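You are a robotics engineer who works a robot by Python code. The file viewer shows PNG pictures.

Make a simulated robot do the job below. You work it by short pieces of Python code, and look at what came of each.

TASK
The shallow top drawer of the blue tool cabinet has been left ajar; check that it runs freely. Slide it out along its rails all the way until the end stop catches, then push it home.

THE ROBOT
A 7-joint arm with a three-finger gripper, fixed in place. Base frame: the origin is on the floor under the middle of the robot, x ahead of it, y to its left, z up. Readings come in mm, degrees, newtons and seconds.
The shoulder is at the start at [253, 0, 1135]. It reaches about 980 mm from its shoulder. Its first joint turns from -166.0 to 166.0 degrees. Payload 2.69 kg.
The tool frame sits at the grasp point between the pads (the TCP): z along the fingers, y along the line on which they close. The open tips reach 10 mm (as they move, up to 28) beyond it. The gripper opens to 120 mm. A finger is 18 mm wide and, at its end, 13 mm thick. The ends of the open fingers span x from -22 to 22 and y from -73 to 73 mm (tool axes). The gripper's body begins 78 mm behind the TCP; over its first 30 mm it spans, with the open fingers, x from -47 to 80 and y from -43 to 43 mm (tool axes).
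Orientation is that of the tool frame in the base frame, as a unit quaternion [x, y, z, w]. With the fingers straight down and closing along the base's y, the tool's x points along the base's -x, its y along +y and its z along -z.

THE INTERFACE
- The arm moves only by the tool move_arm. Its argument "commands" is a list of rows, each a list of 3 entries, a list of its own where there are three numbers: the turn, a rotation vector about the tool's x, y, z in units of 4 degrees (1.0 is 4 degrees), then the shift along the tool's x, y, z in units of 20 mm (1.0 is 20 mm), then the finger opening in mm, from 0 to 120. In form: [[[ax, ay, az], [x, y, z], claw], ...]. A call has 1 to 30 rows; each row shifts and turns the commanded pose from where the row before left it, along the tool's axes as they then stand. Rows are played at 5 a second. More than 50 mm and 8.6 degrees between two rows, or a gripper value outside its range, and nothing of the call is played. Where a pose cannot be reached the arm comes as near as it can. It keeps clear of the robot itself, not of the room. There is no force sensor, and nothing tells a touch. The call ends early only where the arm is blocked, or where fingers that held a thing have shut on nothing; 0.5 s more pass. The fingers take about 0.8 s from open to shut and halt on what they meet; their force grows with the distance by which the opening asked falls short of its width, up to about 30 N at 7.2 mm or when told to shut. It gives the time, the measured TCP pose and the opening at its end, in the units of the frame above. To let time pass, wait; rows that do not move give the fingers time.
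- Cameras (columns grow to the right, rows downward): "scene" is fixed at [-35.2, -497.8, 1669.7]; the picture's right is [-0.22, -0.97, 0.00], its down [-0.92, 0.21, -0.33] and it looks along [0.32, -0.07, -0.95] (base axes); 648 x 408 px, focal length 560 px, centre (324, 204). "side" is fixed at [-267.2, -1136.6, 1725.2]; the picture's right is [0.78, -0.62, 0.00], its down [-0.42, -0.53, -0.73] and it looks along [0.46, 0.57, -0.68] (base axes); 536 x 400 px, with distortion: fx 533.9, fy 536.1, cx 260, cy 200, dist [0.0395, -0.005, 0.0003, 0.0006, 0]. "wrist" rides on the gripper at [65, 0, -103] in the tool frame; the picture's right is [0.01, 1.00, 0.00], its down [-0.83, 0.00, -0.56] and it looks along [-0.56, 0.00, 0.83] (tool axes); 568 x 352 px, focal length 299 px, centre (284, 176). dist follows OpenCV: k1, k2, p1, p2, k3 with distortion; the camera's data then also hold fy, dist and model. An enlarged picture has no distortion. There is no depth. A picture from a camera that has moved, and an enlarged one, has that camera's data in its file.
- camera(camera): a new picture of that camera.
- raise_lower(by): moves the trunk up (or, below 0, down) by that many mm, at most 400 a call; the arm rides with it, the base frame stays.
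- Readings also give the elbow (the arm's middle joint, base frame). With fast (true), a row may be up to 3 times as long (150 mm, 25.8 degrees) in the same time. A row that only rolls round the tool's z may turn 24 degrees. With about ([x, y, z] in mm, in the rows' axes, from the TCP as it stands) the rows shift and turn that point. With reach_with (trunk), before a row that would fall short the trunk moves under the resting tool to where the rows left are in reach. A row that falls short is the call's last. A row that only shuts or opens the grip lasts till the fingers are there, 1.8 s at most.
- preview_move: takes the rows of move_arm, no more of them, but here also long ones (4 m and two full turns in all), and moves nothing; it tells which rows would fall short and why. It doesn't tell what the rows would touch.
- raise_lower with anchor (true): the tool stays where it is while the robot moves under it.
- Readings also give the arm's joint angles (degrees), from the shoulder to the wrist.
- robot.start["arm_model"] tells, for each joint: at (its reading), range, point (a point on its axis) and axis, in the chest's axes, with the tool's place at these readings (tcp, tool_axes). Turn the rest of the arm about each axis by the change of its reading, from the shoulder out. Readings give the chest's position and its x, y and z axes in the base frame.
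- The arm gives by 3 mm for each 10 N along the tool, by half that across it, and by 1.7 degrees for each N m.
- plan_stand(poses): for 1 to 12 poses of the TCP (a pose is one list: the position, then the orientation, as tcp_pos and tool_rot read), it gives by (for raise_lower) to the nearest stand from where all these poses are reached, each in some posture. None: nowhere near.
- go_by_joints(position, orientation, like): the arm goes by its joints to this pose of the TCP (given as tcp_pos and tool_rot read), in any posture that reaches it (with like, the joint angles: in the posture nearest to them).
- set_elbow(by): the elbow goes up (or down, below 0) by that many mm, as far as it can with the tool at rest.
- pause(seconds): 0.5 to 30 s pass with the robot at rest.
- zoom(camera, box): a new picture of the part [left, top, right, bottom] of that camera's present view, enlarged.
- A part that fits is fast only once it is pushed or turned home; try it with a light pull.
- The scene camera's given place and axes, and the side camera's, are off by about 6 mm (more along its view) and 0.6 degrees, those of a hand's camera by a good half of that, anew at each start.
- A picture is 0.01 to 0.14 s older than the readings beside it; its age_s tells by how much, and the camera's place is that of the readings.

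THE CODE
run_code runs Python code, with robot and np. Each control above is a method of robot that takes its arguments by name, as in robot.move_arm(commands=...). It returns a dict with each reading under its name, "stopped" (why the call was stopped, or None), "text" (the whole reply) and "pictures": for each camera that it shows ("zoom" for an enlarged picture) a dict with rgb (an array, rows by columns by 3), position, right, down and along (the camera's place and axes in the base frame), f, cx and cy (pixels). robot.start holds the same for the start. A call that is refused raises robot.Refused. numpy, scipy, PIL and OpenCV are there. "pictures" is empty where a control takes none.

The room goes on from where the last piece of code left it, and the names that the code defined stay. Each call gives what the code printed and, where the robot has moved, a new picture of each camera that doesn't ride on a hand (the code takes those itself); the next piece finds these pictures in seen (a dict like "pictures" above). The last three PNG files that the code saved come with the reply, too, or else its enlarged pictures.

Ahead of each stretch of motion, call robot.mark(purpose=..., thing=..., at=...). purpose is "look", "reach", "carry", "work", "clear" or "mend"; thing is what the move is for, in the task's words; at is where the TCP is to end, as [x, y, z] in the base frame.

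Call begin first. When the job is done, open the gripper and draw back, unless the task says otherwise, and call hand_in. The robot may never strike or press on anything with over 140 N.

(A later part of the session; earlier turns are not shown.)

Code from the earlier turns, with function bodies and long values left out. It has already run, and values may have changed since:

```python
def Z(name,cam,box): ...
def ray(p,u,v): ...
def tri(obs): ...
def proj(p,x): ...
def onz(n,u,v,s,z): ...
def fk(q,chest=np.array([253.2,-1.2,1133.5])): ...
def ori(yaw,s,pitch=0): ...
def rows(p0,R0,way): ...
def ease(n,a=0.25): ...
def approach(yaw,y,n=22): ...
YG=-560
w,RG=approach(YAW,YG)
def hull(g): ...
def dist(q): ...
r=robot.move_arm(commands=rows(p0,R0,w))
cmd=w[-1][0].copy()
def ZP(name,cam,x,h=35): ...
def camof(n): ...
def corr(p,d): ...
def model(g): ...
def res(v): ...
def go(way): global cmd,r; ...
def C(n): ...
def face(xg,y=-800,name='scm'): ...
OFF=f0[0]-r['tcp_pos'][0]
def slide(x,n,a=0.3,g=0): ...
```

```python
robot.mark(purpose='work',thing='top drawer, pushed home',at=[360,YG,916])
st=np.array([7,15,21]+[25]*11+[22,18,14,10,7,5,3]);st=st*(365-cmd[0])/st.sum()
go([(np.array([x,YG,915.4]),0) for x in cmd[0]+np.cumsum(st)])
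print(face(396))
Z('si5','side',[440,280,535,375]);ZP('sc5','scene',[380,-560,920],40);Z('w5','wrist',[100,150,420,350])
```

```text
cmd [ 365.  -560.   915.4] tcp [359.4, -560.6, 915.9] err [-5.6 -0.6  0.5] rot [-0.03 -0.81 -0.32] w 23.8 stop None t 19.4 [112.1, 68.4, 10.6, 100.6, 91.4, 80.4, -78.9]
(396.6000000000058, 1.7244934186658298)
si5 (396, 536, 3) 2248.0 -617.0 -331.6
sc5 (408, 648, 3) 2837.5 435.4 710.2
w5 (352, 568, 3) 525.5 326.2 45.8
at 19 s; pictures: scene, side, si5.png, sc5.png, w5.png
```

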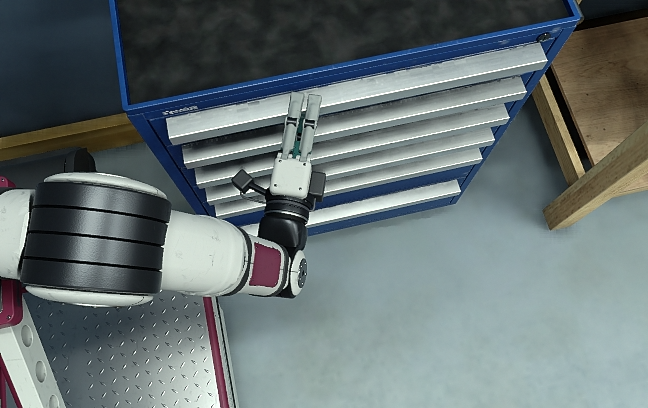

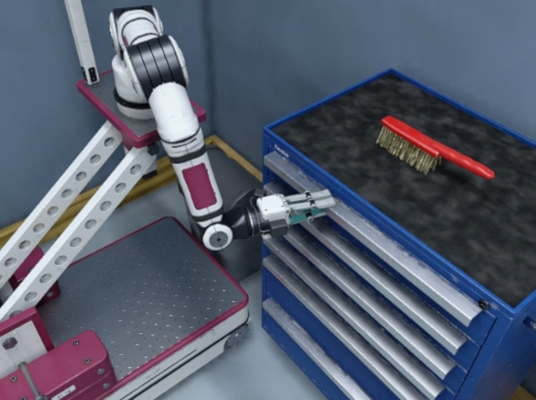

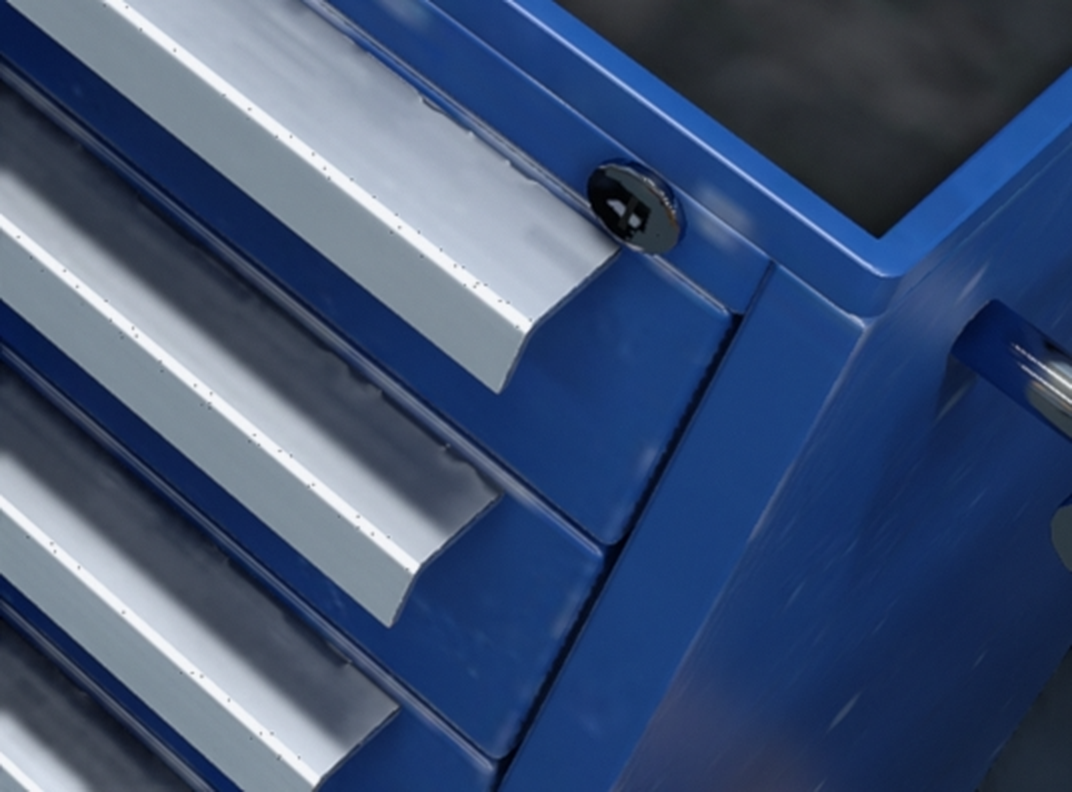

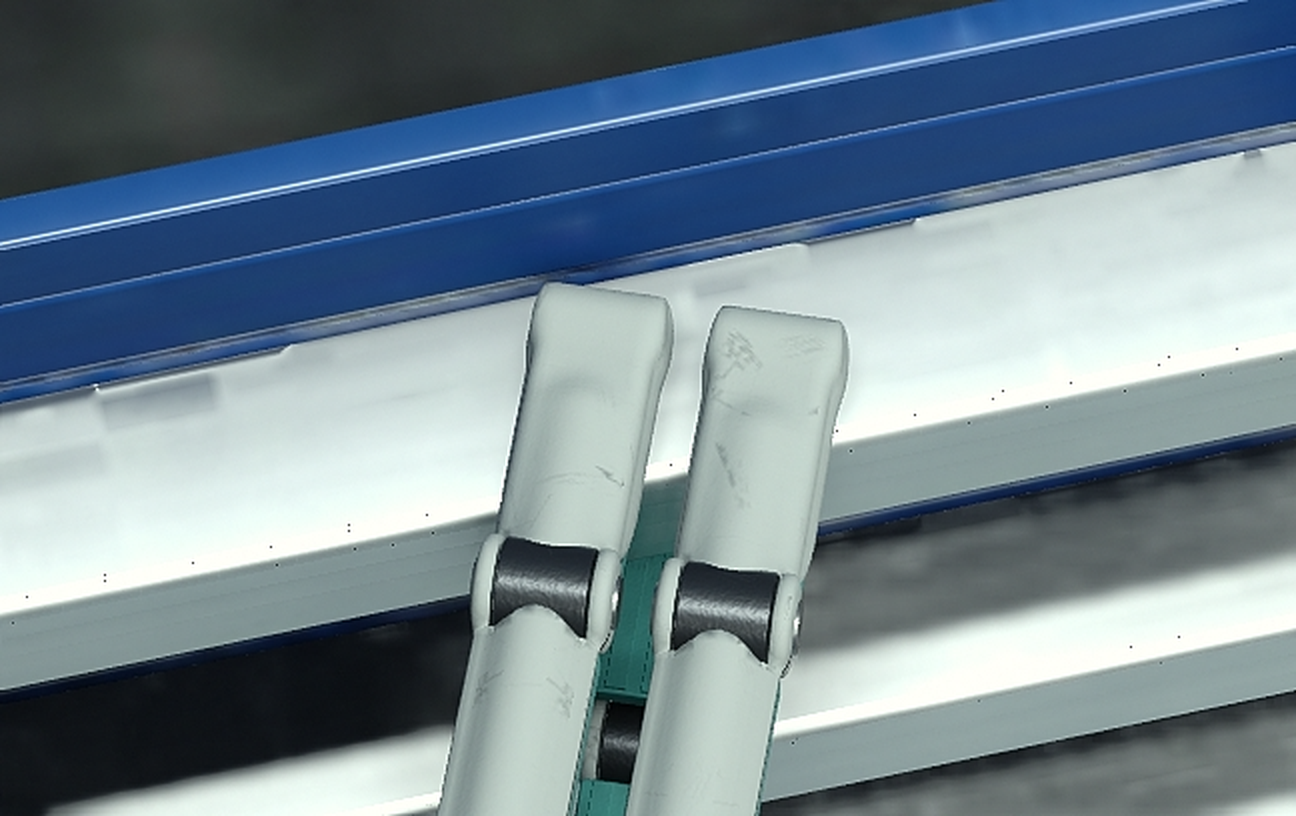

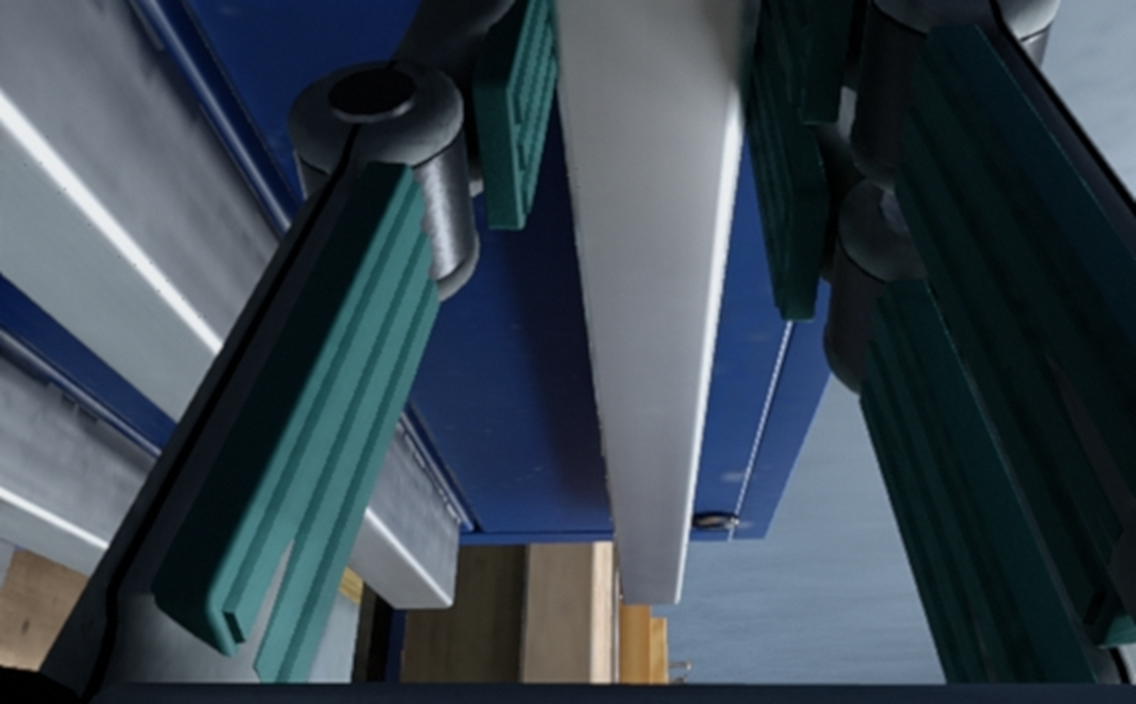

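```python
a=np.array([361.5,YG,915.4]);e=a+RG.apply([0,0,-140])
robot.mark(purpose='clear',thing='handle of the top drawer',at=[float(v) for v in e])
way=[(a,0),(a,52)]+[(a+(e-a)*s,52+68*np.clip((s-0.3)/0.6,0,1)) for s in ease(9,0.35)]
go(way)
print(face(396))
Z('si6','side',[440,280,535,375]);Z('sc6','scene',[120,85,260,200])
for n,(u,v) in {'top':(498,394),'2nd':(390,628)}.items():
    o,d=ray(C('si6'),u/2,v/2);print(n,o+d*(-941.9-o[1])/d[1])
```

```text
cmd [ 230.8  -509.83  915.4 ] tcp [230.2, -508.1, 917.0] err [-0.6   1.73  1.6 ] rot [ 0.23 -0.33  0.2 ] w 119.5 stop None t 22.2 [122.3, 67.6, 2.9, 100.2, 79.4, 89.9, -77.1]
(396.6000000000058, 1.7244934186658298)
si6 (396, 536, 3) 2248.0 -617.0 -331.6
sc6 (408, 648, 3) 1988.5 799.4 422.2
top [ 363.07 -941.9   903.16]
2nd [ 364.08 -941.9   808.31]
at 22 s; pictures: scene, side, si6.png, sc6.png
```

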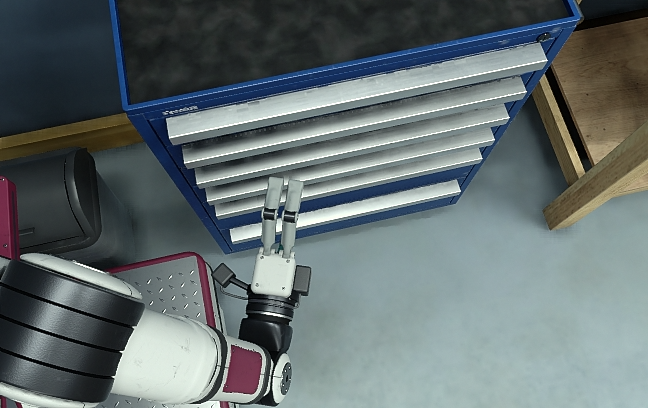

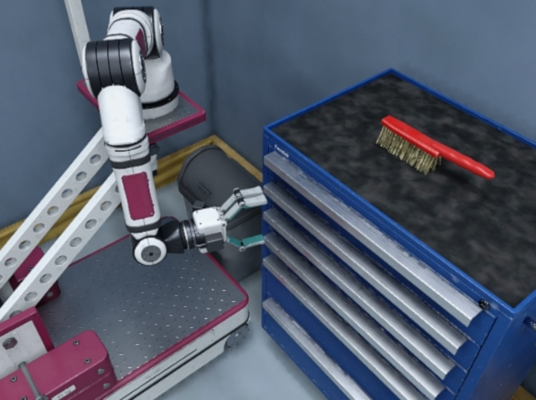

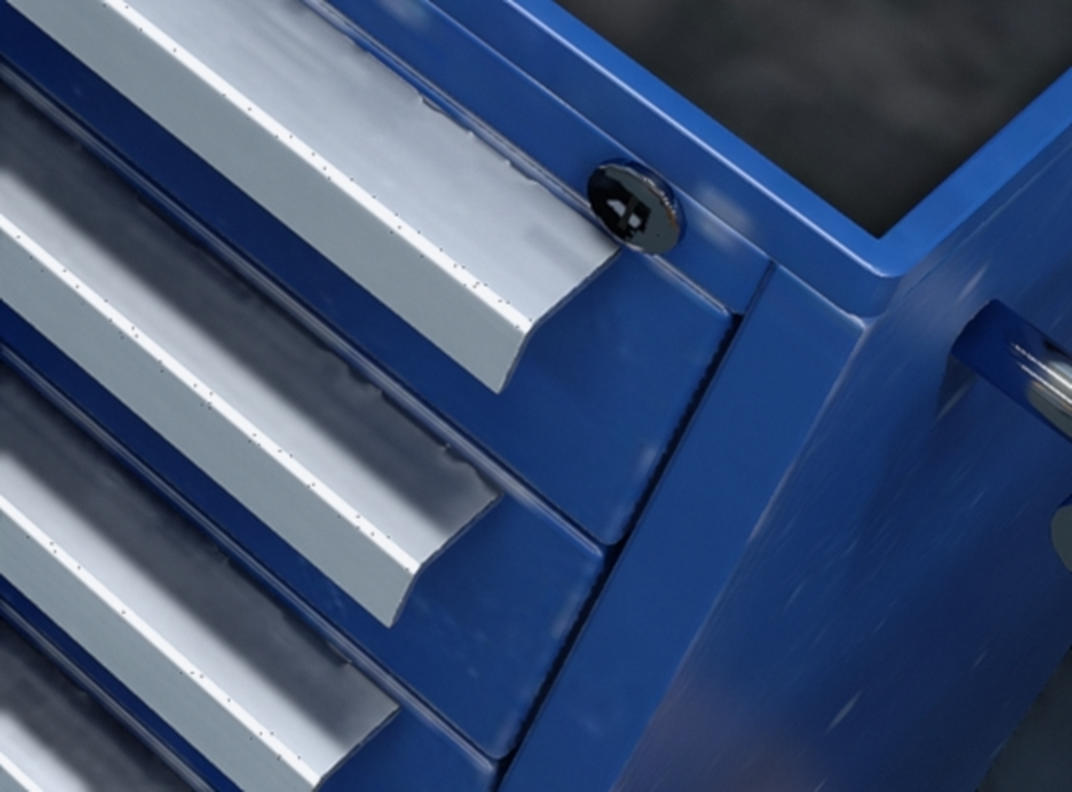

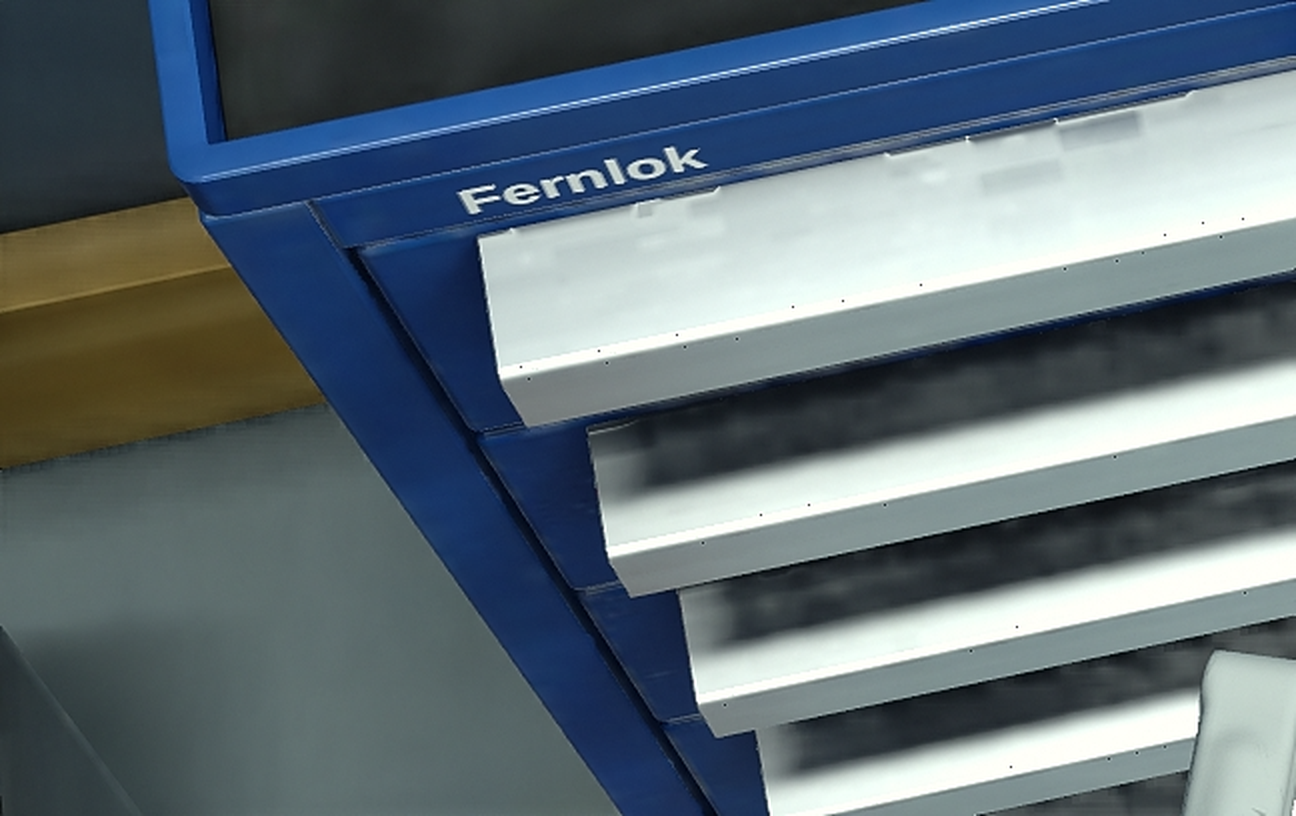

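Request:
hand_in()

```text
Handed in.
```

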